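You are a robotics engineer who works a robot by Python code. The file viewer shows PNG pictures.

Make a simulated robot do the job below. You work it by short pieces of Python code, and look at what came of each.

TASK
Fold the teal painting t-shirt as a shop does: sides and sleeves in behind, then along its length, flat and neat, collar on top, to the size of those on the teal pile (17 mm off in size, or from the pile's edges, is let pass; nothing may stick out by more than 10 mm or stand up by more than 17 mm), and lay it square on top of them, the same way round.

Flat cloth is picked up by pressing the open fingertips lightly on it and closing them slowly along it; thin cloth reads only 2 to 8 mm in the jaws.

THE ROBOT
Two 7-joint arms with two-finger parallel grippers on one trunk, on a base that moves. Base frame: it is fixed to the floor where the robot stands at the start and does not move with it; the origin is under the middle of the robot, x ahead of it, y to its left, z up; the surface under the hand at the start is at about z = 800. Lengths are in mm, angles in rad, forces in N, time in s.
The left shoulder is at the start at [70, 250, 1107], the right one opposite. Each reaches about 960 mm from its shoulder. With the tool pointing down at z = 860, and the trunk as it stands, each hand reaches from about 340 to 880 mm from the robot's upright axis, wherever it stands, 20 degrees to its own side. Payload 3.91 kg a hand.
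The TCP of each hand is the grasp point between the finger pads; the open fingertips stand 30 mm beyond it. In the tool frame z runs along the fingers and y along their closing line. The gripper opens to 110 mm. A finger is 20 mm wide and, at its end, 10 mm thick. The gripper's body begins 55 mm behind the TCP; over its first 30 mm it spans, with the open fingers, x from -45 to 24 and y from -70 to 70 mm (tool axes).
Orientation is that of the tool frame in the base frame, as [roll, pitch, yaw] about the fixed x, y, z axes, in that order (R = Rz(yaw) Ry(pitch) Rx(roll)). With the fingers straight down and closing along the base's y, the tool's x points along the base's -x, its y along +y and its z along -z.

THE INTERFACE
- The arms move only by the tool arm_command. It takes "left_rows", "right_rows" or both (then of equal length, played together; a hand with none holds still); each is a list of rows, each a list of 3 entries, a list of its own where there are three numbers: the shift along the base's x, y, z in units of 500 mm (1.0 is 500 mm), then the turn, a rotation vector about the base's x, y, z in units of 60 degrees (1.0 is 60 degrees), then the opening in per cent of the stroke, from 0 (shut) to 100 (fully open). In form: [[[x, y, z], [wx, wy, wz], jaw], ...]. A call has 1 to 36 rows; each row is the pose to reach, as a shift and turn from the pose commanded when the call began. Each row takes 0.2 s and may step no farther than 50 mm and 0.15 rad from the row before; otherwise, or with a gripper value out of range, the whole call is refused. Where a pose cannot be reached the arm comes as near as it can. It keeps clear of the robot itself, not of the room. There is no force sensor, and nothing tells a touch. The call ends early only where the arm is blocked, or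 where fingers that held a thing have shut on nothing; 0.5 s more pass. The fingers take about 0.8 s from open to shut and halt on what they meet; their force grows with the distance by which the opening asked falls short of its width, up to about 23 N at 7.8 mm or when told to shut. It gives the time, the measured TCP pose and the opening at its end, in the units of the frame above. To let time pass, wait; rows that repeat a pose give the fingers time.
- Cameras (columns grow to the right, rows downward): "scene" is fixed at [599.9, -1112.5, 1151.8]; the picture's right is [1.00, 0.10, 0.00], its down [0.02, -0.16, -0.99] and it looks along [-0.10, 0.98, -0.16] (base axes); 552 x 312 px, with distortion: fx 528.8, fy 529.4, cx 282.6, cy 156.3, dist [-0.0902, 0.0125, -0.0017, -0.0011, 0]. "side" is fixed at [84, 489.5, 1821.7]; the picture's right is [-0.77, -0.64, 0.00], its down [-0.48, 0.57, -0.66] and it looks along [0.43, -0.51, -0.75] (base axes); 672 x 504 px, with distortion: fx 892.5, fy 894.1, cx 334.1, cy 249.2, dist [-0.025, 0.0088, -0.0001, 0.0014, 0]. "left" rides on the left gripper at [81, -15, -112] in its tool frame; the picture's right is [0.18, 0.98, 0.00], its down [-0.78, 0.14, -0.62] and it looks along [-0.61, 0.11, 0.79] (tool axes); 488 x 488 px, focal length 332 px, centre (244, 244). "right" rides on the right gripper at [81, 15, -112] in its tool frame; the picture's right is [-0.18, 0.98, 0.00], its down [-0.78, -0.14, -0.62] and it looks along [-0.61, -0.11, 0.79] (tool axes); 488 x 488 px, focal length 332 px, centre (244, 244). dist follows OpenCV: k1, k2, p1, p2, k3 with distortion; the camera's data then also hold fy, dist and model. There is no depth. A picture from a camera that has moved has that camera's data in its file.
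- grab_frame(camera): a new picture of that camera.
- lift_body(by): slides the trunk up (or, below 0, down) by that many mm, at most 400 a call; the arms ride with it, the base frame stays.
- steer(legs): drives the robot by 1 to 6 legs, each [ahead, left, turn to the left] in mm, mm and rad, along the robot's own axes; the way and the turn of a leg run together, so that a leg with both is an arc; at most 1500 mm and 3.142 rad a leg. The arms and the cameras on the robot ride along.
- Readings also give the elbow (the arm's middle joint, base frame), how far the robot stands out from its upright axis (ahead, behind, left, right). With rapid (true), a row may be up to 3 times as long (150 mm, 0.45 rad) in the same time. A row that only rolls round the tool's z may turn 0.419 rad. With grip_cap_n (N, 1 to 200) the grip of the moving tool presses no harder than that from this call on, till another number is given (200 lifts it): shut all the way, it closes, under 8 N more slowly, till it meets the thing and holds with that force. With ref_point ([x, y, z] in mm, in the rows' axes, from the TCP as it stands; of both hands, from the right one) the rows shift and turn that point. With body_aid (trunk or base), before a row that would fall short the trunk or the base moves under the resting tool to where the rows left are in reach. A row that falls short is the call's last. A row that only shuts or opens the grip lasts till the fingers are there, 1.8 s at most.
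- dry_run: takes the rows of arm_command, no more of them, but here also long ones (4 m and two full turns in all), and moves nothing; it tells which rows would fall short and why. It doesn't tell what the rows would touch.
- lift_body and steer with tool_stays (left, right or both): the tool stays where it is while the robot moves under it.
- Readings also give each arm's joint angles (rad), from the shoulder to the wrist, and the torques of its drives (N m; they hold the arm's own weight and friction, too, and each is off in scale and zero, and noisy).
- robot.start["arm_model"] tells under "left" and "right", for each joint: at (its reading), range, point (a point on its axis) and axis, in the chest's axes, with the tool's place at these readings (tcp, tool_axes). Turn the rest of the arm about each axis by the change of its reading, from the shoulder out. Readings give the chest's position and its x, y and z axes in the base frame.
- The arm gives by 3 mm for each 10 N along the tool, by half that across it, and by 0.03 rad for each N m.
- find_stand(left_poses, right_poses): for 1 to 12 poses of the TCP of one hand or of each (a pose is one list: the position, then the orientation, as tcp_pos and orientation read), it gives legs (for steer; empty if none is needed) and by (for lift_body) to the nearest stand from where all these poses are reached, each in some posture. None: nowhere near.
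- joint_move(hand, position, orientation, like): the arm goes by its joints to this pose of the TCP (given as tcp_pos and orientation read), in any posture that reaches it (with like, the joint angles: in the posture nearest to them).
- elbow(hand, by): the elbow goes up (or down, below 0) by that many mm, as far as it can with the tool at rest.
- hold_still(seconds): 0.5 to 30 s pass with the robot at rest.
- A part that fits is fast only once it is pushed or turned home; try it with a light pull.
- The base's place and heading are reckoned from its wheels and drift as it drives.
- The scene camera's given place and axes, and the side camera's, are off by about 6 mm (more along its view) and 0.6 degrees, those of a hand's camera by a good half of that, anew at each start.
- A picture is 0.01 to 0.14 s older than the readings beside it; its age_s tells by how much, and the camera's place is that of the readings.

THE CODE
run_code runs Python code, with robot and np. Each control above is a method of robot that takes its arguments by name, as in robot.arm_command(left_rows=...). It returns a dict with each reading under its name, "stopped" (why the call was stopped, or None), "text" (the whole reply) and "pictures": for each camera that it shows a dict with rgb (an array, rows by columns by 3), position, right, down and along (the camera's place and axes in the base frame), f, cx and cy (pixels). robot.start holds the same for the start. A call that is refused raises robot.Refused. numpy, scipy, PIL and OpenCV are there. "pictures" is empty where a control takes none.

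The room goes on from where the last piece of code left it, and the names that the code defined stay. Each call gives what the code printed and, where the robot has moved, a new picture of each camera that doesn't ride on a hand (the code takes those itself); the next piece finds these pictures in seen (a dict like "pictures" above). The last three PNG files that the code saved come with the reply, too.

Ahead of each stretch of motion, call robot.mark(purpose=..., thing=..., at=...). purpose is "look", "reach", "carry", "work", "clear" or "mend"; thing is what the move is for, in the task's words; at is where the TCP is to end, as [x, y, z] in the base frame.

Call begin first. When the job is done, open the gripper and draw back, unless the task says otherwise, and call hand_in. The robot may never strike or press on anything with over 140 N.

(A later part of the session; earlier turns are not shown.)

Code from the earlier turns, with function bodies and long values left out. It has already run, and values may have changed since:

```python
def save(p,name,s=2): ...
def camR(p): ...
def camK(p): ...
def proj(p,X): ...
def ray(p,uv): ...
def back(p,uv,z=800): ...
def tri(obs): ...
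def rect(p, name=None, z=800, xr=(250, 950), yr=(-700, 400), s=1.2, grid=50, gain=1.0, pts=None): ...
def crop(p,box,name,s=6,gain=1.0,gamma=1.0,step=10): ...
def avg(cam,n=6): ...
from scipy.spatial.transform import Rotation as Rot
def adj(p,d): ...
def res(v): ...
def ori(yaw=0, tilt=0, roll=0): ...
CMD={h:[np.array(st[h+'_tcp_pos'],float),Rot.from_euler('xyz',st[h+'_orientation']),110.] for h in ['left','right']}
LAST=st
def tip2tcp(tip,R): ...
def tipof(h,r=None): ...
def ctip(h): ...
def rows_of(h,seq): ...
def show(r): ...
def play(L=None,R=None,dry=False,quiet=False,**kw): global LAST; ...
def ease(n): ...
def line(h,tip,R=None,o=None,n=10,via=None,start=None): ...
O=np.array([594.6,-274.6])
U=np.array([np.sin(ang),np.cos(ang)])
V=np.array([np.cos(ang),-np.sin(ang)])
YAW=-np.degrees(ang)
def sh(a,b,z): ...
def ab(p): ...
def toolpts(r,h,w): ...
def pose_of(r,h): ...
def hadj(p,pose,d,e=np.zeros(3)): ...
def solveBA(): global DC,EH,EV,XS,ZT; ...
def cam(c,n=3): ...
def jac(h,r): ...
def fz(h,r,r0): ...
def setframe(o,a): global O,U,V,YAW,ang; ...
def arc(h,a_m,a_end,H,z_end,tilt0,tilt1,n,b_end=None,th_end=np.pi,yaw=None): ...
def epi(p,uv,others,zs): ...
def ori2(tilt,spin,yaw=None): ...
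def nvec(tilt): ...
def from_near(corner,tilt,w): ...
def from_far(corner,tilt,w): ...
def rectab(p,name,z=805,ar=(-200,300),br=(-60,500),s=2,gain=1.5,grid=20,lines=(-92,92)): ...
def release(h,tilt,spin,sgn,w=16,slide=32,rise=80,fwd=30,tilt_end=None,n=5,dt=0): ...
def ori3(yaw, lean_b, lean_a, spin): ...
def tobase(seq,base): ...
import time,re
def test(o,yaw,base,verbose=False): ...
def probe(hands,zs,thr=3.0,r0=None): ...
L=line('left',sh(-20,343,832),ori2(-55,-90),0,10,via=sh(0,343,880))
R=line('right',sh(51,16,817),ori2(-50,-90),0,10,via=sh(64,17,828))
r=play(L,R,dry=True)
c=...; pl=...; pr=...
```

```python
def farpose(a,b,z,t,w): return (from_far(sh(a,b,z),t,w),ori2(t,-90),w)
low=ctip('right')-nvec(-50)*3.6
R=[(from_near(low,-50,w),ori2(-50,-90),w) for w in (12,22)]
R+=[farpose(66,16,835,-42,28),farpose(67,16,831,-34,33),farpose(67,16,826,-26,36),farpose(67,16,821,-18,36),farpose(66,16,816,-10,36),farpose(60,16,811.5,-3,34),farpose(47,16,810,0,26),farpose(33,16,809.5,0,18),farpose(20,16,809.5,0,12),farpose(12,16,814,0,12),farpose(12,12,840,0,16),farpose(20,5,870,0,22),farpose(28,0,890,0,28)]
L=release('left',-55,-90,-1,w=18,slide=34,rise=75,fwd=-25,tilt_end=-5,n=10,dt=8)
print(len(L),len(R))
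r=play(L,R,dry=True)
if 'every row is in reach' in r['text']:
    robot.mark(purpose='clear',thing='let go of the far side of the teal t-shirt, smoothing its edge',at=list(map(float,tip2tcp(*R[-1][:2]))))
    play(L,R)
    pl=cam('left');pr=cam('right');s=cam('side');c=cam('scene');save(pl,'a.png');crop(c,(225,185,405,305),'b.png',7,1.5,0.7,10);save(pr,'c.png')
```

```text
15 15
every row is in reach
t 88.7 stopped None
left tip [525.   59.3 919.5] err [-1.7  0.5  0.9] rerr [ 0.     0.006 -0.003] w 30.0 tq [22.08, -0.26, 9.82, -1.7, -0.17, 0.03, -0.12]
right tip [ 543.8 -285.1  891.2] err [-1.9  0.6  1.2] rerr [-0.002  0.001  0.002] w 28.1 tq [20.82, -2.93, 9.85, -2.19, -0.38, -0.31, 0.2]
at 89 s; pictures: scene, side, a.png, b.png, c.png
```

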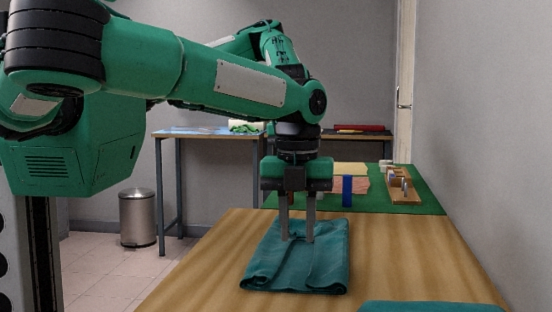

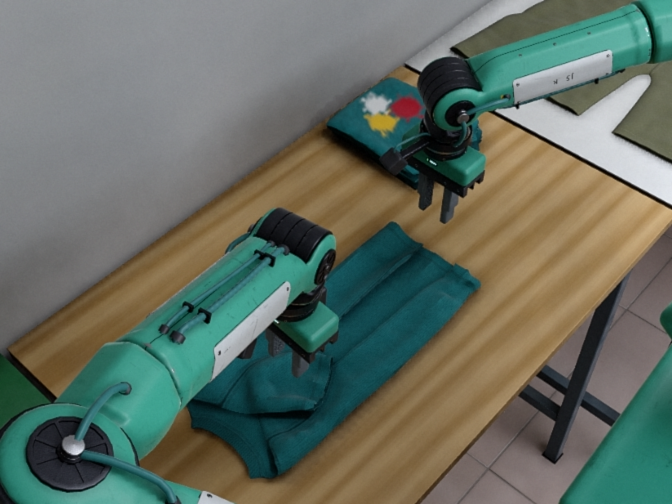

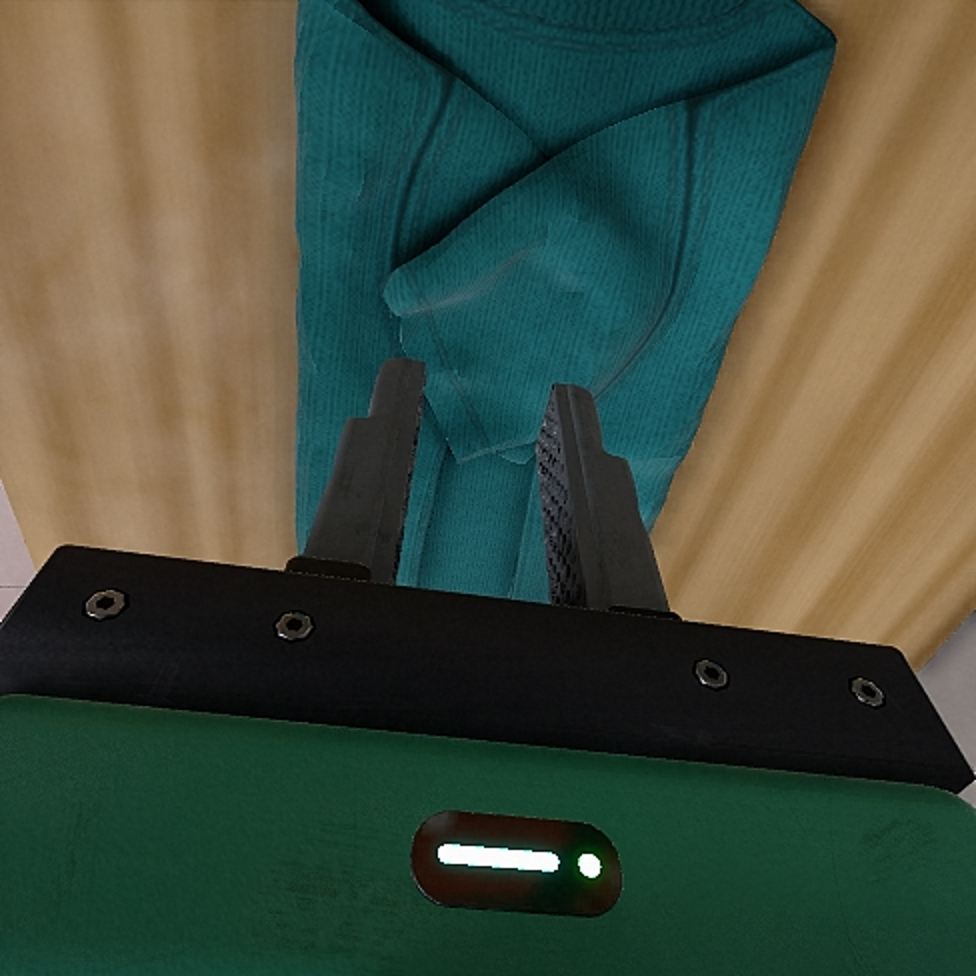

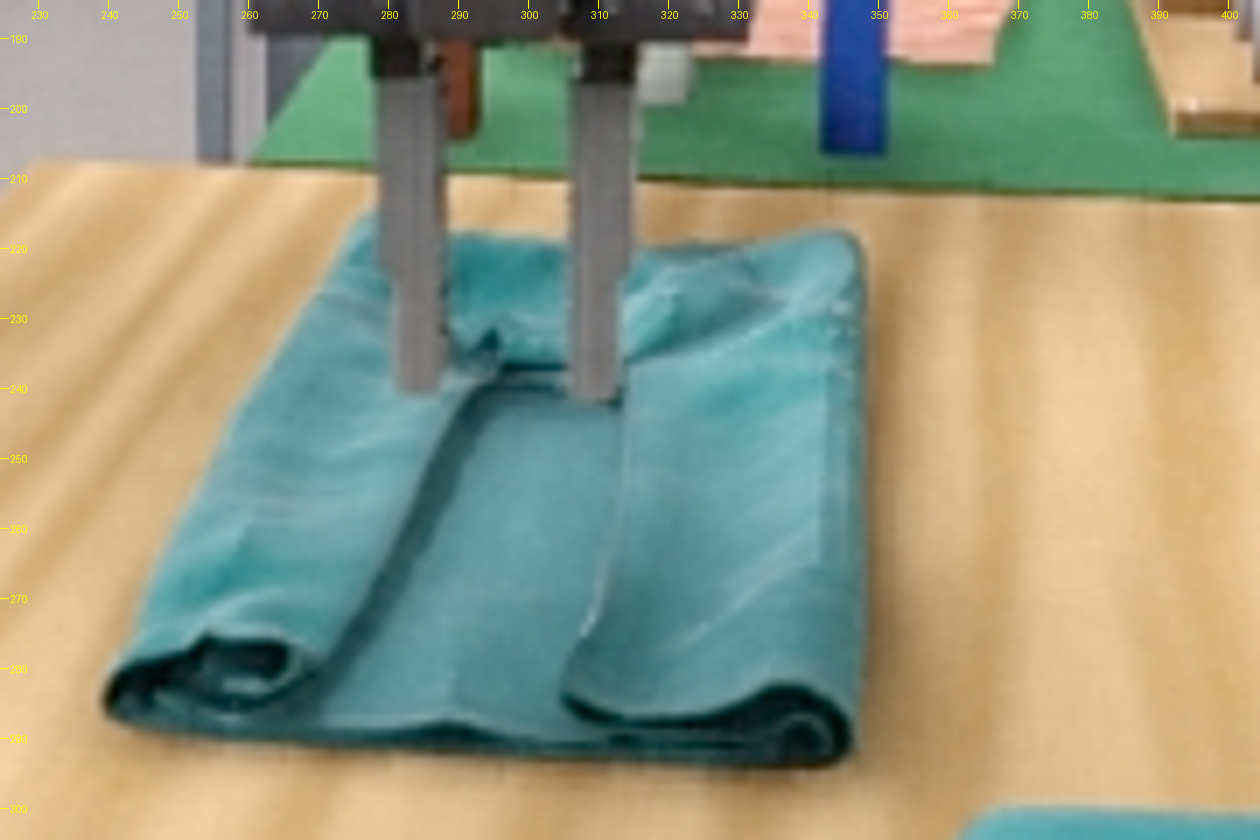

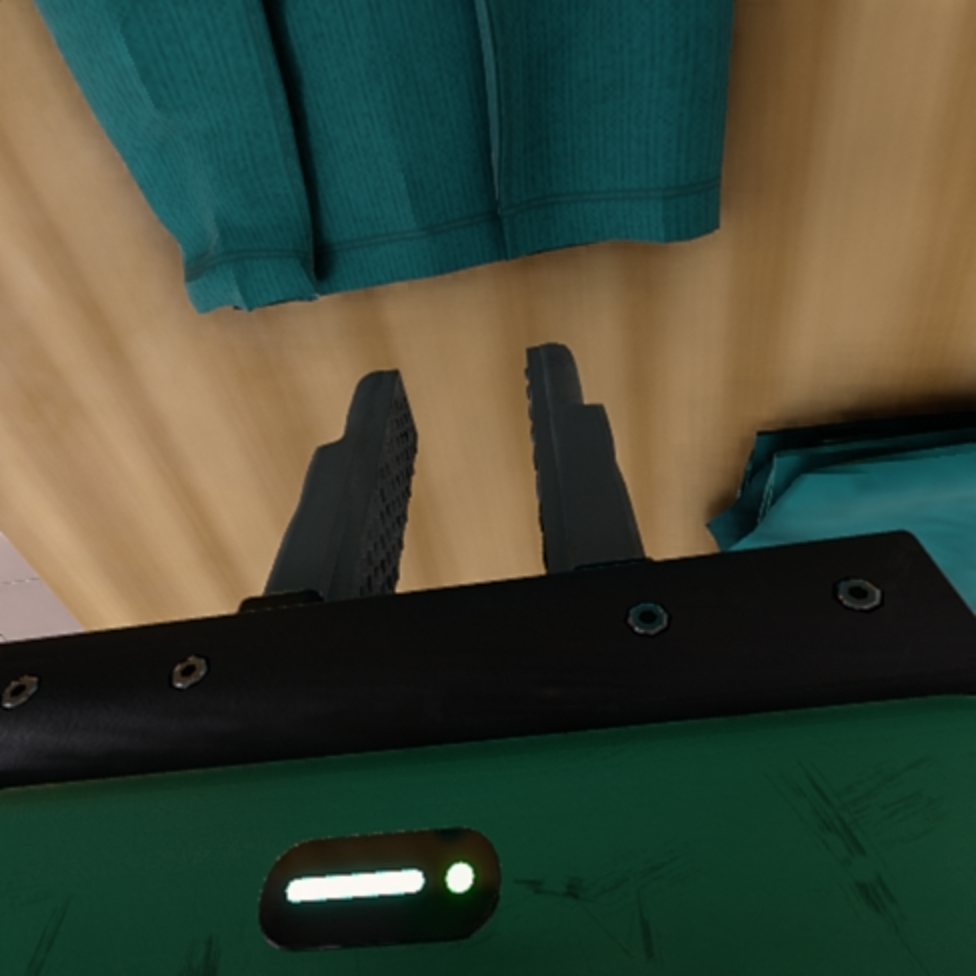

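```python
pl=cam('left',4);pr=cam('right',4);s=cam('side',5);c=cam('scene',5)
PA=dict(left=pl,right=pr,side=s,scene=c)
rectab(s,'a.png',z=806,ar=(-130,140),s=2.2,lines=(-87,95),gain=1.7)
rectab(pl,'b.png',z=807,ar=(-120,130),br=(200,470),s=3.5,gain=1.9,grid=10,lines=(-87,95))
rectab(pr,'c.png',z=807,ar=(-120,130),br=(-30,130),s=4,gain=1.8,grid=10,lines=(-87,95))
```

```text
at 89 s; pictures: a.png, b.png, c.png
```

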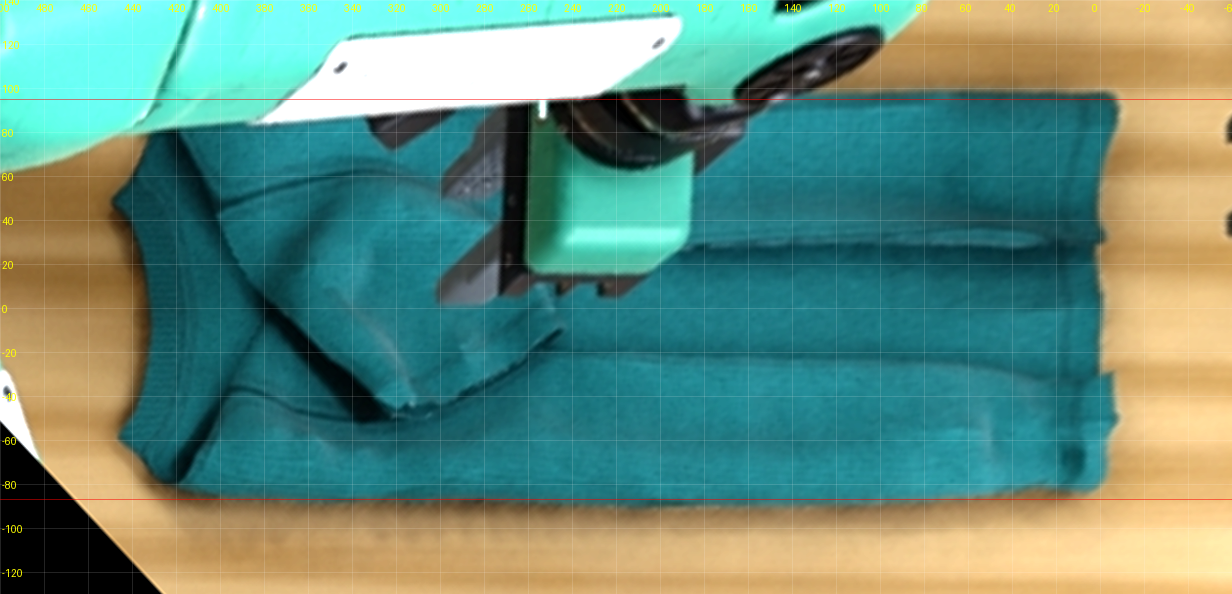

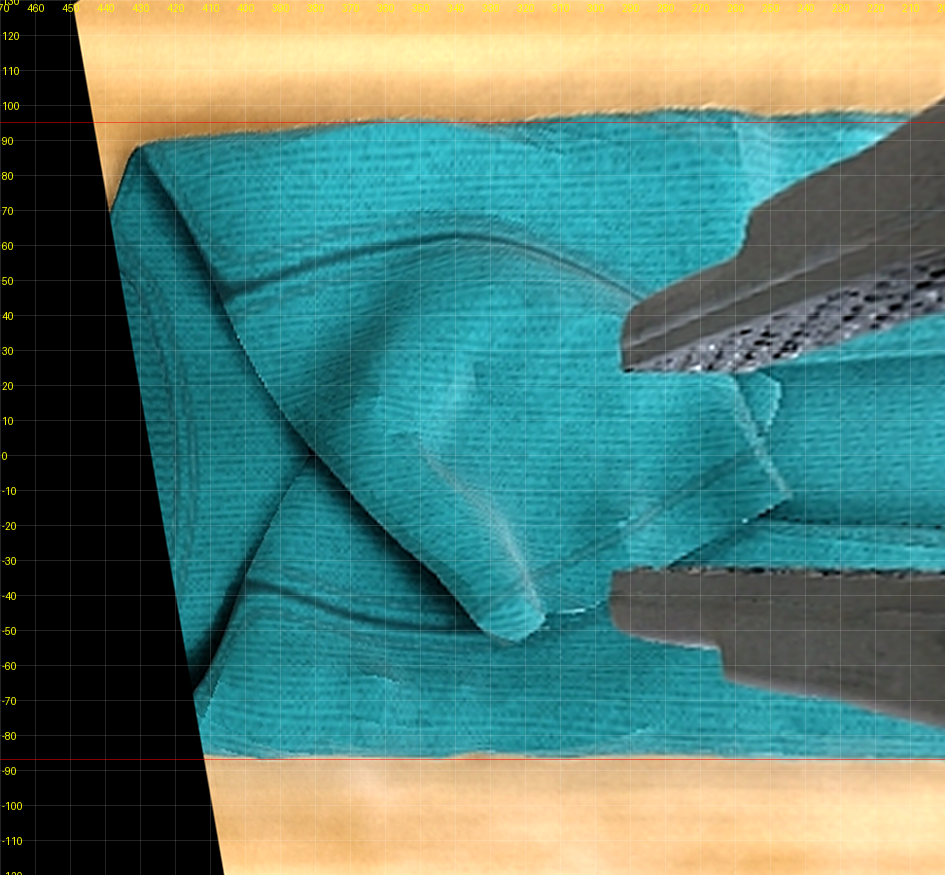

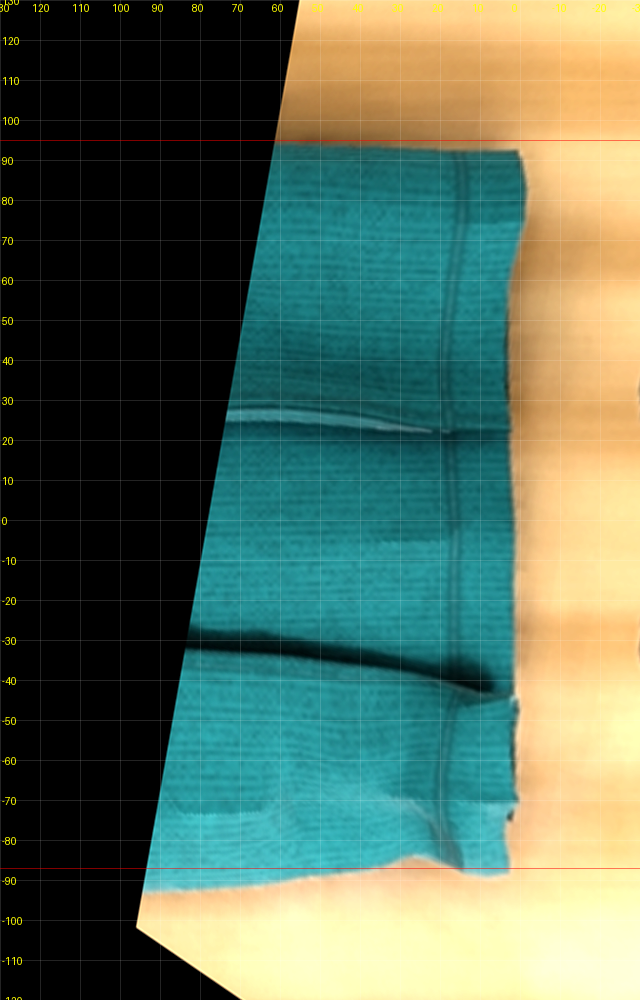

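```python
setframe(O+3.5*V,0.047)
def short(t): return ' | '.join(re.sub(r'; (another|no clear|it does|with body).*','',x).replace(' hand would fall short','').replace(' (1 is at the shoulder)','') for x in t.split('\n'))
def dr(L,R,base):
    r=robot.dry_run(left_rows=rows_of('left',tobase(L,base)),right_rows=rows_of('right',tobase(R,base)));return short(r['text'])
def hp(h,a,b,z,lb,la,w=30,splay=0):
    sg=-1 if h=='left' else 1
    return (sh(a,b,z),ori3(YAW-sg*splay,lb,sg*la,0 if h=='left' else -179.9),w)
for base in [(0,0,0),(0,-40,0),(0,-80,0),(30,-40,0)]:
  for la in (3,8):
    L=[(sh(-70,200,920),ori3(YAW,0,0,-45),30)];R=[(sh(64,0,900),ori3(YAW,0,0,-135),30)]
    for b,z,lb in [(15,870,-8),(15,803,-8),(100,930,0),(225,990,15)]:
        L.append(hp('left',-64,b,z,lb,la));R.append(hp('right',64,b,z,lb,la))
    print('A',base,la,dr(L,R,base))
for base in [(0,60,0),(0,120,0),(0,180,0),(0,240,0),(0,300,0),(-40,180,0),(0,180,-10),(0,300,-10)]:
    L=[(sh(-70,200,920),ori3(YAW,0,0,-45),30)];R=[(sh(64,200,990),ori3(YAW,0,0,-135),30)]
    for b,z,lb,la,sp in [(225,990,15,7,0),(340,930,35,4,5),(405,830,45,0,8),(445,822,52,0,8),(400,815,52,0,8),(330,960,30,4,5),(225,1040,0,7,0)]:
        L.append(hp('left',-68,b,z,lb,la,splay=sp));R.append(hp('right',68,b,z,lb,la,splay=sp))
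    print('B',base,dr(L,R,base))
```

```text
A (0, 0, 0) 3 every row is in reach
A (0, 0, 0) 8 every row is in reach
A (0, -40, 0) 3 every row is in reach
A (0, -40, 0) 8 every row is in reach
A (0, -80, 0) 3 every row is in reach
A (0, -80, 0) 8 every row is in reach
A (30, -40, 0) 3 every row is in reach
A (30, -40, 0) 8 every row is in reach
B (0, 60, 0) right: row 5, 6 (row 5: joint 2, 6 at its end; short by 45.0 mm and 0.122 rad
B (0, 120, 0) right: row 5 (row 5: joint 2, 6 at its end; short by 10.0 mm and 0.035 rad
B (0, 180, 0) every row is in reach
B (0, 240, 0) left: row 1, 2, 8 (row 1: the arm would meet the robot's body; short by 45.0 mm and 0.087 rad
B (0, 300, 0) left: row 1, 2, 8 (row 1: joint 2 at its end; short by 88.0 mm and 0.157 rad
B (-40, 180, 0) every row is in reach
B (0, 180, -10) right: row 5 (row 5: joint 2, 6 at its end; short by 26.0 mm and 0.07 rad
B (0, 300, -10) left: row 1 (row 1: joint 2 at its end; short by 9.0 mm and 0.017 rad
at 89 s; pictures: scene, side
```

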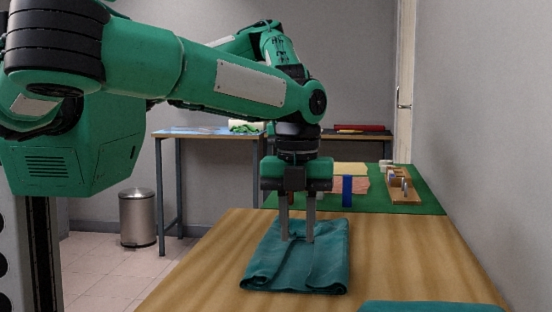

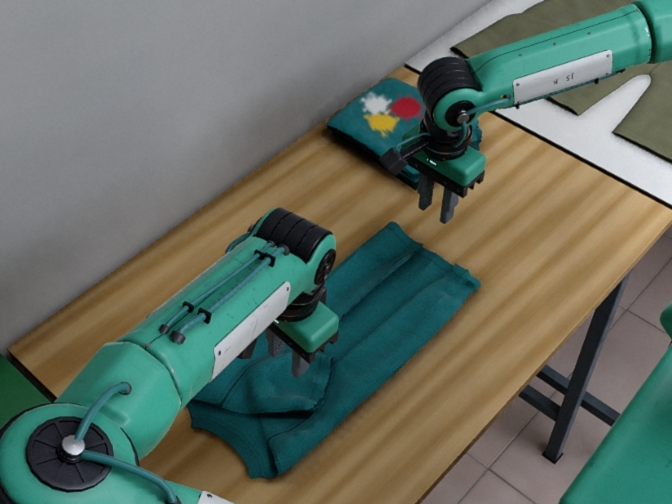

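```python
def lerp_spin(h,a1,b1,z1,lb,la,sp0,sp1,w1,n,zvia):
    p0=ctip(h);w0=CMD[h][2];p1=sh(a1,b1,z1);via=np.r_[p1[:2]*0.8+p0[:2]*0.2,zvia];out=[]
    R0=CMD[h][1];Rs=ori3(YAW,0,0,sp0);dR=(R0*Rs.inv()).as_rotvec()
    for s_ in ease(n):
        s_=min(s_,1);p=(1-s_)**2*p0+2*s_*(1-s_)*via+s_*s_*p1
        out.append((p,Rot.from_rotvec(dR*(1-s_))*ori3(YAW,lb*s_,la*s_,sp0+(sp1-sp0)*s_),w0+(w1-w0)*s_))
    return out
L=lerp_spin('left',-66,17,845,-5.5,-5,-90,0,38.5,15,915);R=lerp_spin('right',62,17,845,-5.5,5,-90,-179.9,38.5,15,900)
r=play(L,R,dry=True)
if 'every row is in reach' in r['text']:
    robot.mark(purpose='reach',thing='hem corners of the teal t-shirt',at=list(map(float,sh(-66,17,833))))
    play(L,R)
    pl=cam('left');pr=cam('right');s=cam('side');c=cam('scene');save(pl,'a.png');save(pr,'b.png');crop(c,(205,165,405,305),'c.png',6,1.5,0.7,10)
```

```text
every row is in reach
t 92.1 stopped None
left tip [ 469.9 -264.8  845.5] err [-1.1  0.3  0.5] rerr [-0.004 -0.002  0.002] w 38.9 tq [21.11, 4.5, 9.03, -1.84, -0.26, 0.05, -0.24]
right tip [ 597.7 -270.5  846. ] err [-1.2  0.6  1. ] rerr [0.003 0.001 0.006] w 37.4 tq [24.2, -1.7, 9.77, -2.13, -0.3, -0.34, 0.22]
at 92 s; pictures: scene, side, a.png, b.png, c.png
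```

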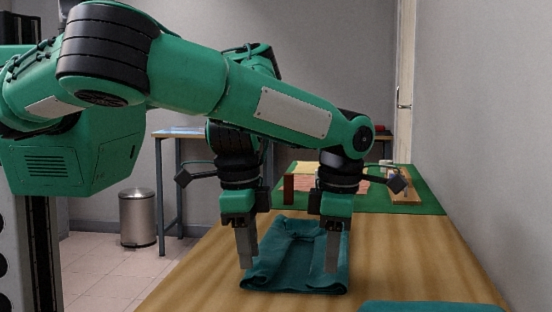

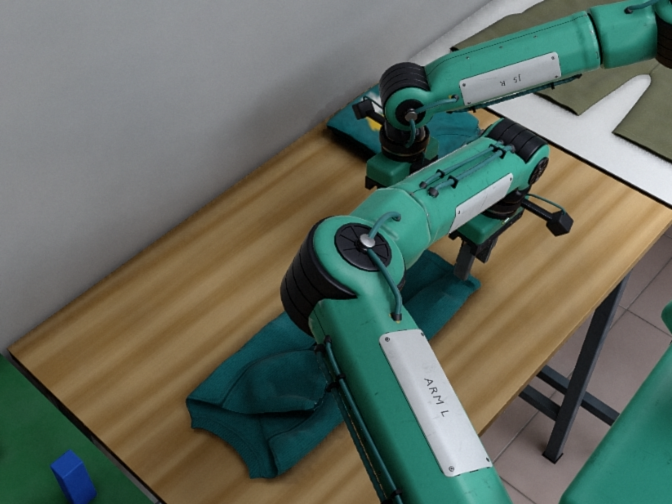

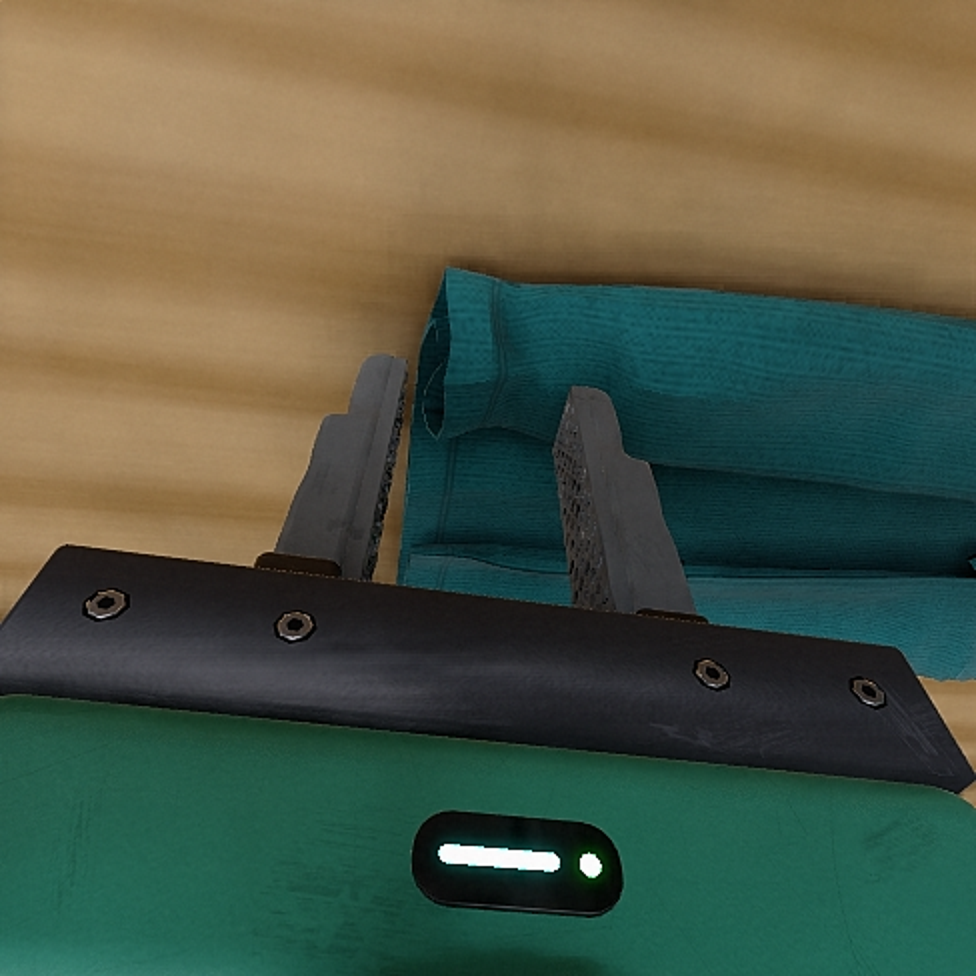

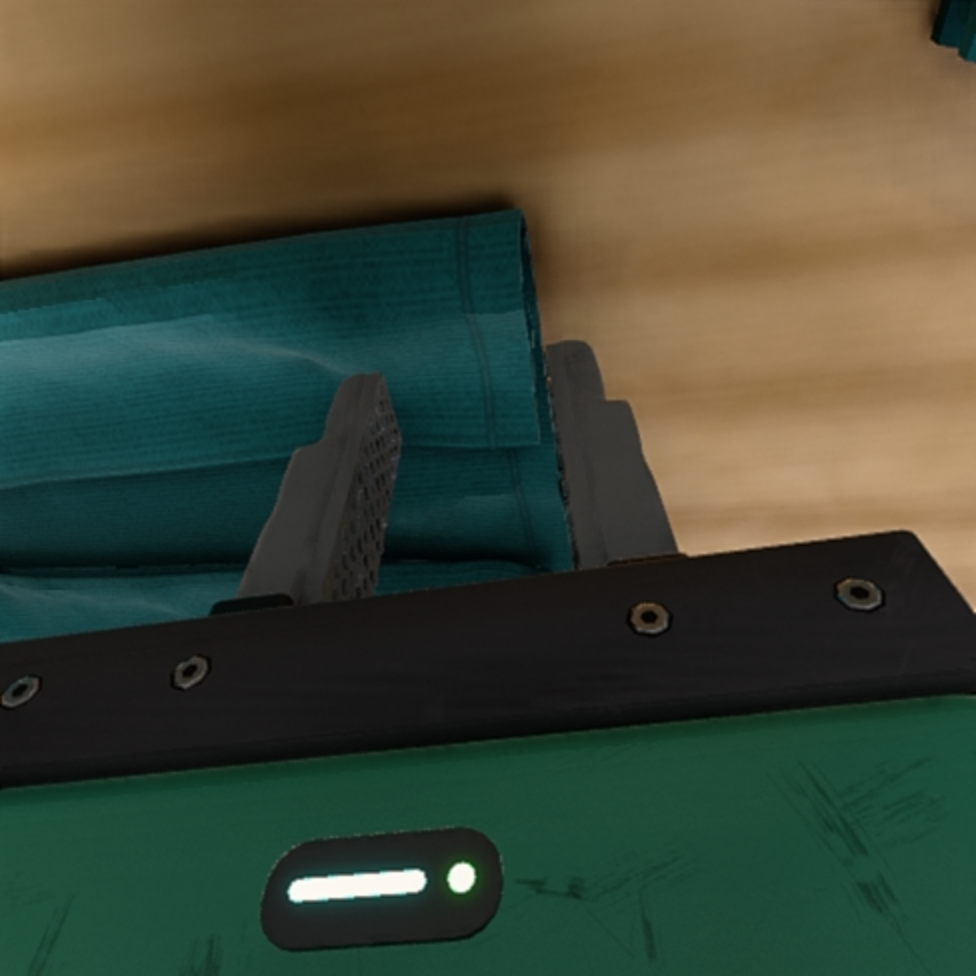

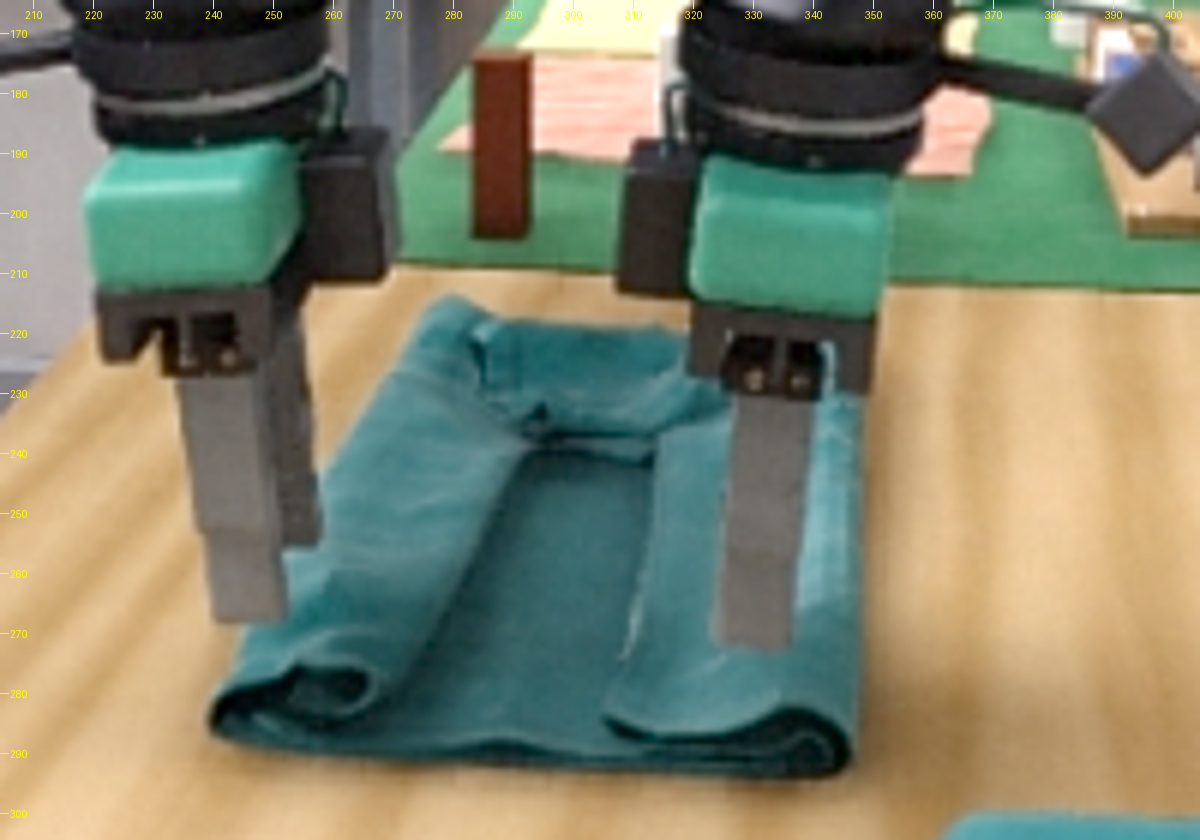

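```python
rectab(pl,'a.png',z=803,ar=(-120,20),br=(-40,100),s=5,gain=1.9,grid=10,lines=(),)
rectab(pr,'b.png',z=803,ar=(-20,120),br=(-40,100),s=5,gain=2.0,grid=10,lines=())
for uv,z in [((224,134),809),((210,175),803),((206,240),801),((218,218),817)]:print('L',ab(back(pl,uv,z)).round(1))
for uv,z in [((261,105),808),((271,170),801),((269,222),811)]:print('R',ab(back(pr,uv,z)).round(1))
print(ab(tipof('left')),ab(tipof('right')))
```

```text
L [-85.2   7.1]
L [-55.    2.9]
L [1.5 6.2]
L [-33.2  10.3]
R [88.6  3.4]
R [47.   3.2]
R [15.1  7.9]
[-67.1123788   17.25555632] [60.79048972 17.49736648]
at 92 s; pictures: a.png, b.png
```

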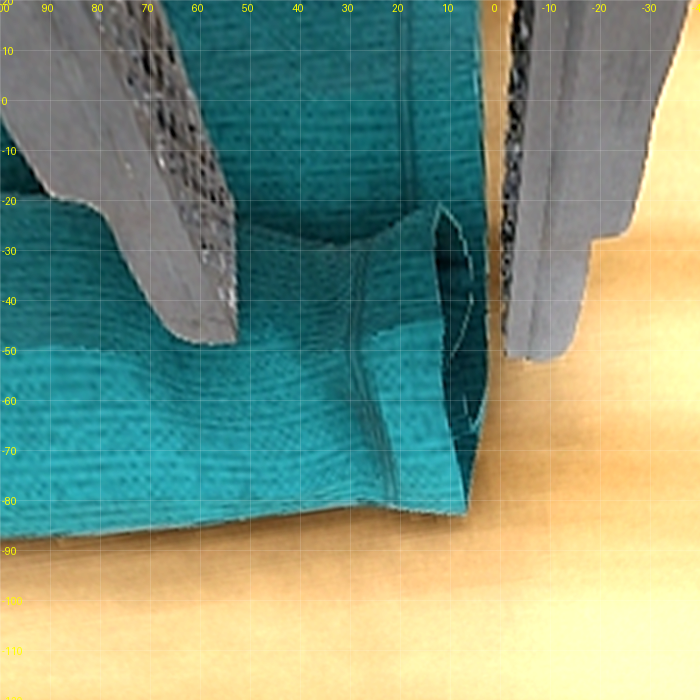

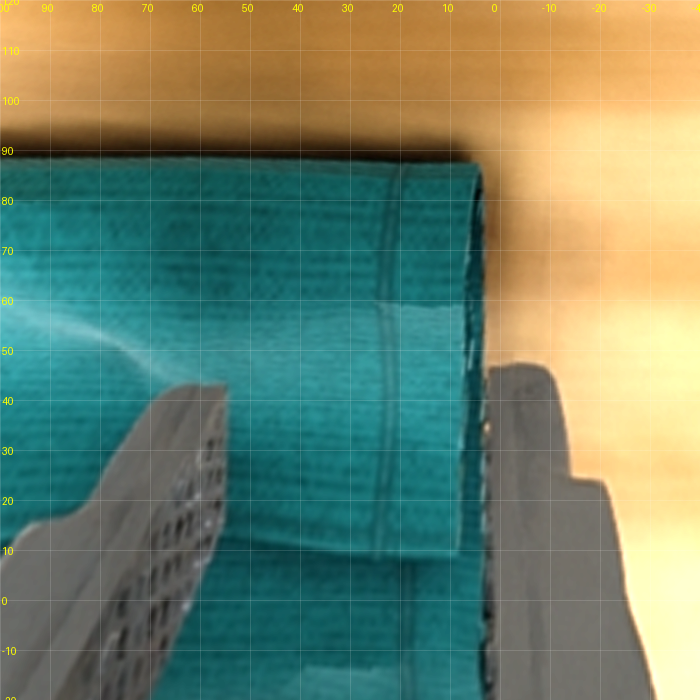

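```python
def HO(h,lb,la=5,splay=0):
    sg=-1 if h=='left' else 1
    return ori3(YAW-sg*splay,lb,sg*la,0 if h=='left' else -179.9)
play(line('left',sh(-59,19,808),HO('left',-5.5),38.5,4),line('right',sh(57,19,808),HO('right',-5.5),38.5,4))
probe(['left','right'],[3,1.5,1.5,1.5,1.2],thr=5)
pl=cam('left');pr=cam('right');c=cam('scene');crop(pl,(130,80,350,280),'a.png',4,1.8,0.8,20);crop(pr,(120,80,340,280),'b.png',4,1.8,0.8,20);crop(c,(225,235,365,305),'c.png',8,1.5,0.7,10)
```

```text
t 93.4 stopped None
left tip [ 476.7 -263.   808.6] err [-1.3  0.4  0.6] rerr [-0.002 -0.    -0.   ] w 38.9 tq [20.74, 2.02, 9.5, -1.09, -0.12, 0.07, -0.13]
right tip [ 592.2 -268.   809. ] err [-1.8  0.9  1. ] rerr [ 0.005  0.002 -0.004] w 37.4 tq [24.5, -0.84, 9.82, -2.6, -0.27, -0.32, 0.23]
left cmd 805.0 err 0.9 f 0.6
right cmd 805.0 err 1.1 f -0.1
left cmd 803.5 err 1.0 f 1.3
right cmd 803.5 err 1.5 f 0.1
left cmd 802.0 err 1.5 f 2.8
right cmd 802.0 err 2.3 f 3.0
left cmd 800.5 err 3.0 f 6.6
right cmd 800.5 err 3.7 f 4.7
right cmd 799.3 err 4.7 f 7.8
at 96 s; pictures: scene, side, a.png, b.png, c.png
```

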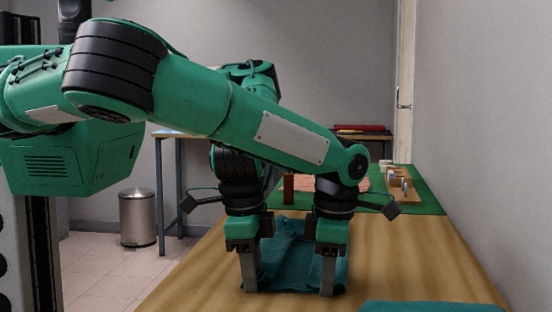

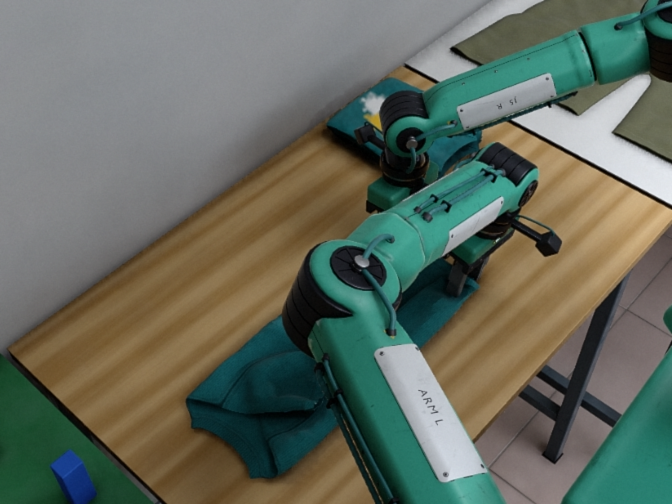

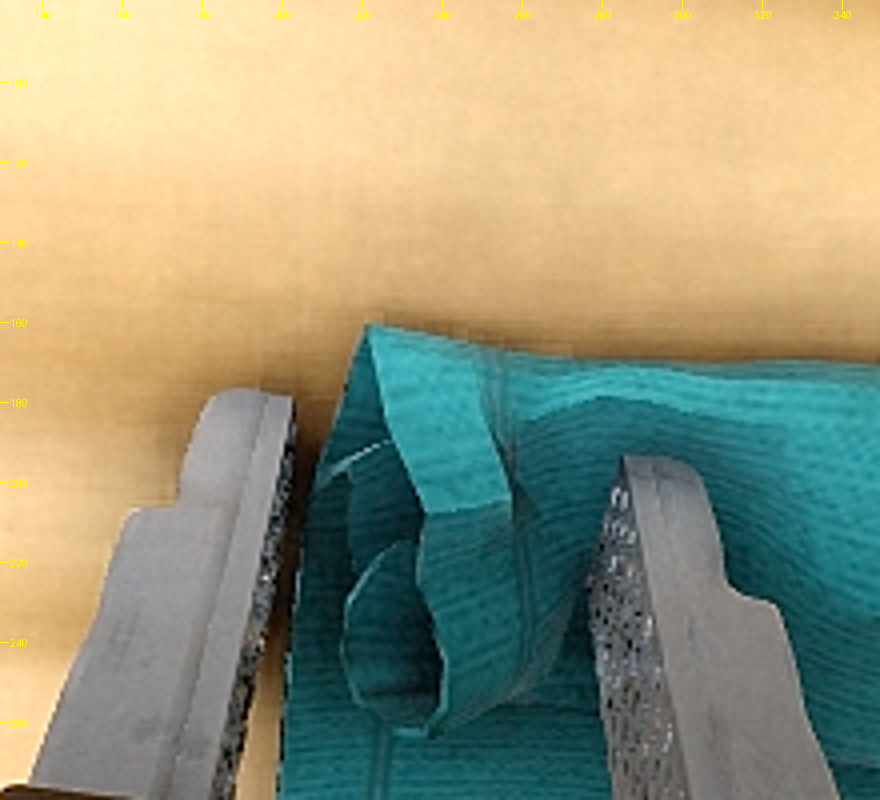

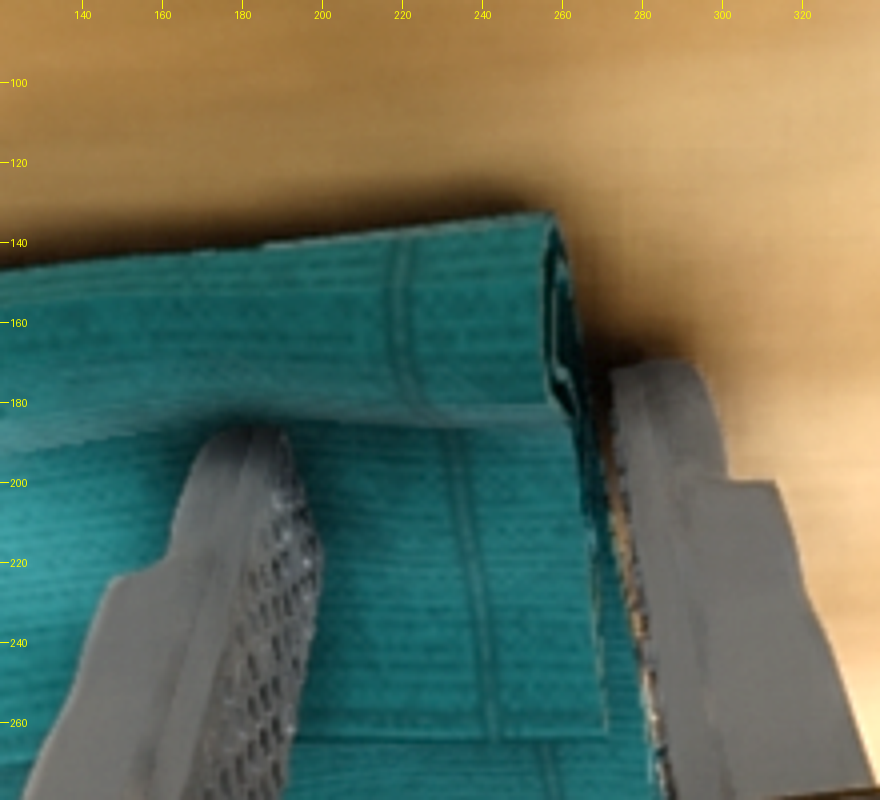

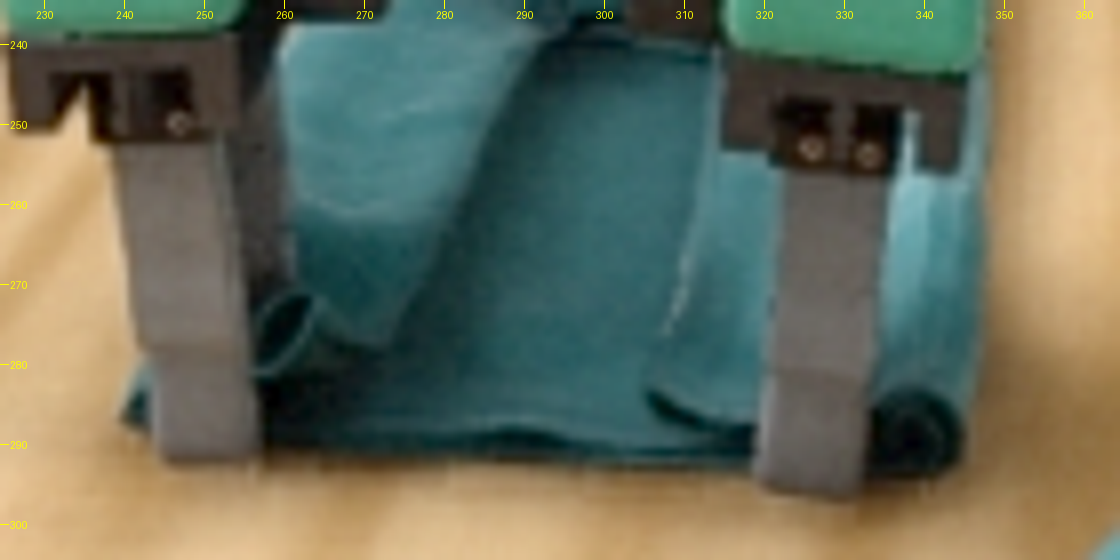

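```python
U3=np.r_[U,0];V3=np.r_[V,0]
def mvec(lb): # closing direction, from the -U finger to the +U finger
    t=np.radians(lb);return np.r_[U*np.cos(t),-np.sin(t)]
robot.mark(purpose='work',thing='pinch the hem of the teal t-shirt',at=list(map(float,sh(-59,32,833))))
S={}
for h in ['left','right']:
    inner=ctip(h)+mvec(-5.5)*(38.5/2+0.9)+[0,0,0.5 if h=='right' else 0];S[h]=[]
    for o,lb in [(35,-5.7),(31.5,-6),(28,-6.4),(24.5,-6.9),(21,-7.5),(17.5,-8.2),(14,-8.8),(6,-9),(0,-9)]:
        S[h].append((inner-mvec(lb)*(max(o,11)/2+0.9),HO(h,lb),o))
r=play(S['left'],S['right'],dry=True)
if 'every row is in reach' in r['text']:
    play(S['left'],S['right'])
    pl=cam('left');pr=cam('right');c=cam('scene');crop(pl,(130,80,350,280),'a.png',4,1.8,0.8,20);crop(pr,(120,80,340,280),'b.png',4,1.8,0.8,20);crop(c,(225,235,365,305),'c.png',8,1.5,0.7,10)
```

```text
every row is in reach
t 103.1 stopped None
left tip [ 477.1 -250.7  804.1] err [-1.6 -1.   2.6] rerr [-0.004 -0.003 -0.001] w 5.9 tq [17.86, 2.47, 7.98, -1.05, -0.04, -0.15, -0.18]
right tip [ 592.7 -255.1  804.4] err [-1.9  0.1  3.7] rerr [ 0.001  0.003 -0.001] w 8.1 tq [21.33, -1.29, 7.9, -1.17, -0.16, -0.47, 0.15]
at 103 s; pictures: scene, side, a.png, b.png, c.png
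```

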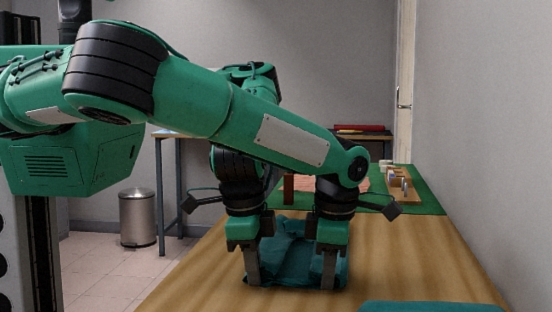

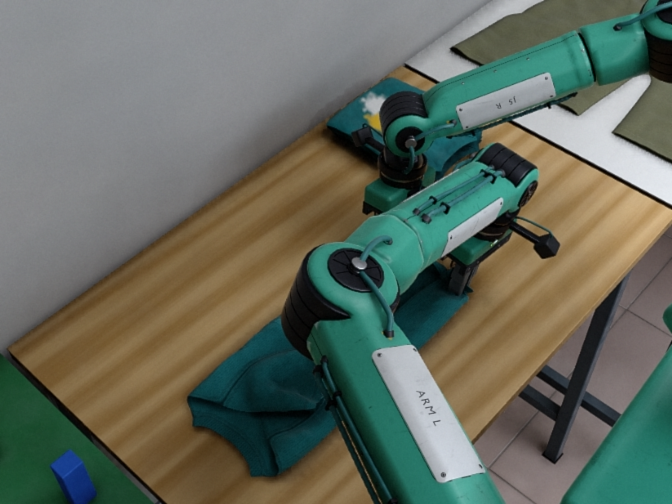

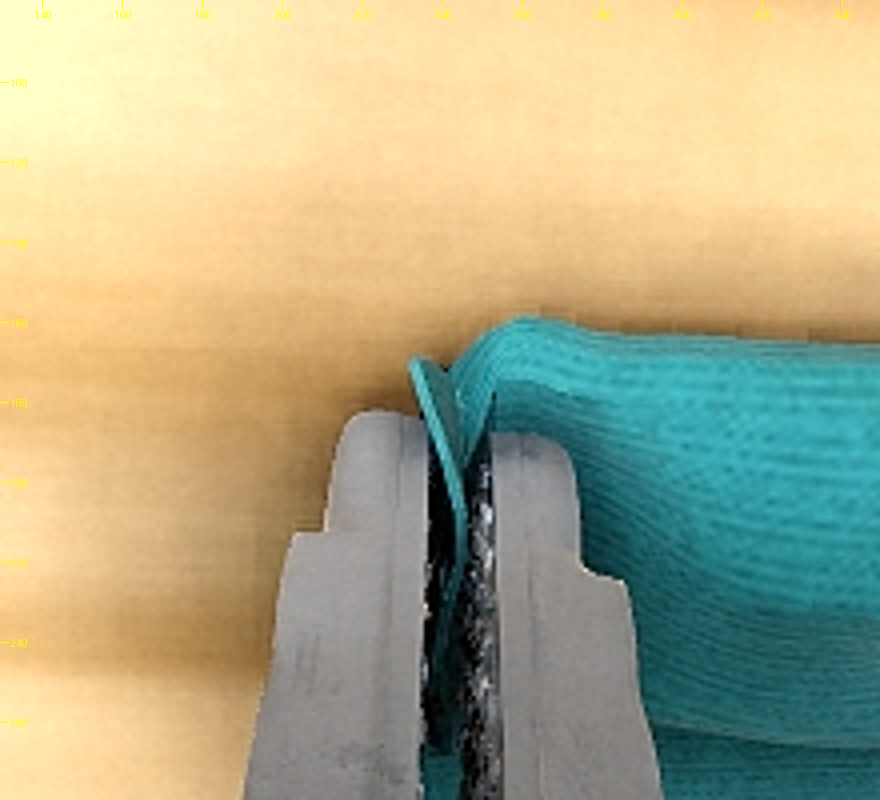

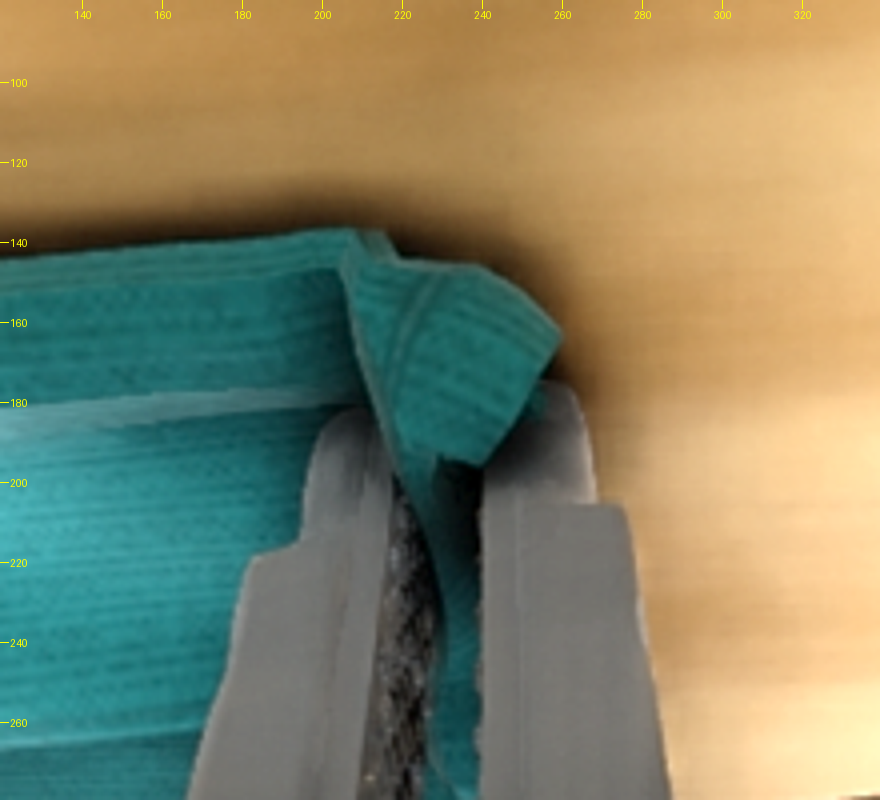

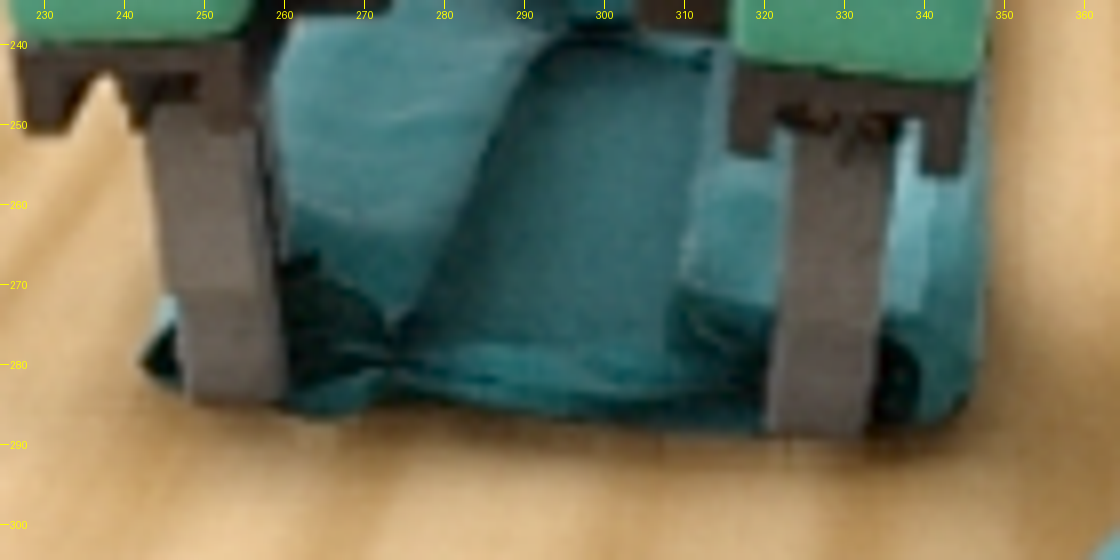

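```python
def hemarc(h,th0,th1,lb0,lb1,n,bm=215,r=182,H=165,z0=803):
    a=ab(ctip(h))[0];out=[]
    for s_ in ease(n):
        th=np.radians(th0+(th1-th0)*s_)
        out.append((sh(a,bm-r*np.cos(th),z0+H*np.sin(th)),HO(h,lb0+(lb1-lb0)*s_),0))
    return out
print(ab(ctip('left')),ab(ctip('right')))
L=hemarc('left',0,96,-9,15,15);R=hemarc('right',0,96,-9,15,15)
r=play(L,R,dry=True)
if 'every row is in reach' in r['text']:
    robot.mark(purpose='work',thing='fold the teal t-shirt along its length, hem up to the shoulders',at=list(map(float,tip2tcp(*L[-1][:2]))))
    play(L,R)
    pl=cam('left');pr=cam('right');s=cam('side');c=cam('scene');save(pl,'a.png');save(pr,'b.png');crop(c,(215,125,405,285),'c.png',6,1.5,0.7,10)
```

```text
[-59.          32.73602802] [57.         32.73602802]
every row is in reach
t 107.2 stopped None
left tip [486.8 -47.  967.7] err [-1.4  1.6  0.6] rerr [ 0.001 -0.002 -0.002] w 5.2 tq [22.47, 0.63, 10.78, -2.31, -0.02, 0.33, -0.21]
right tip [602.9 -53.  968.1] err [-1.1  1.1  1. ] rerr [0.001 0.    0.002] w 7.4 tq [28.26, 3.64, 8.5, -5.89, -0.45, 0.04, 0.14]
at 107 s; pictures: scene, side, a.png, b.png, c.png
```

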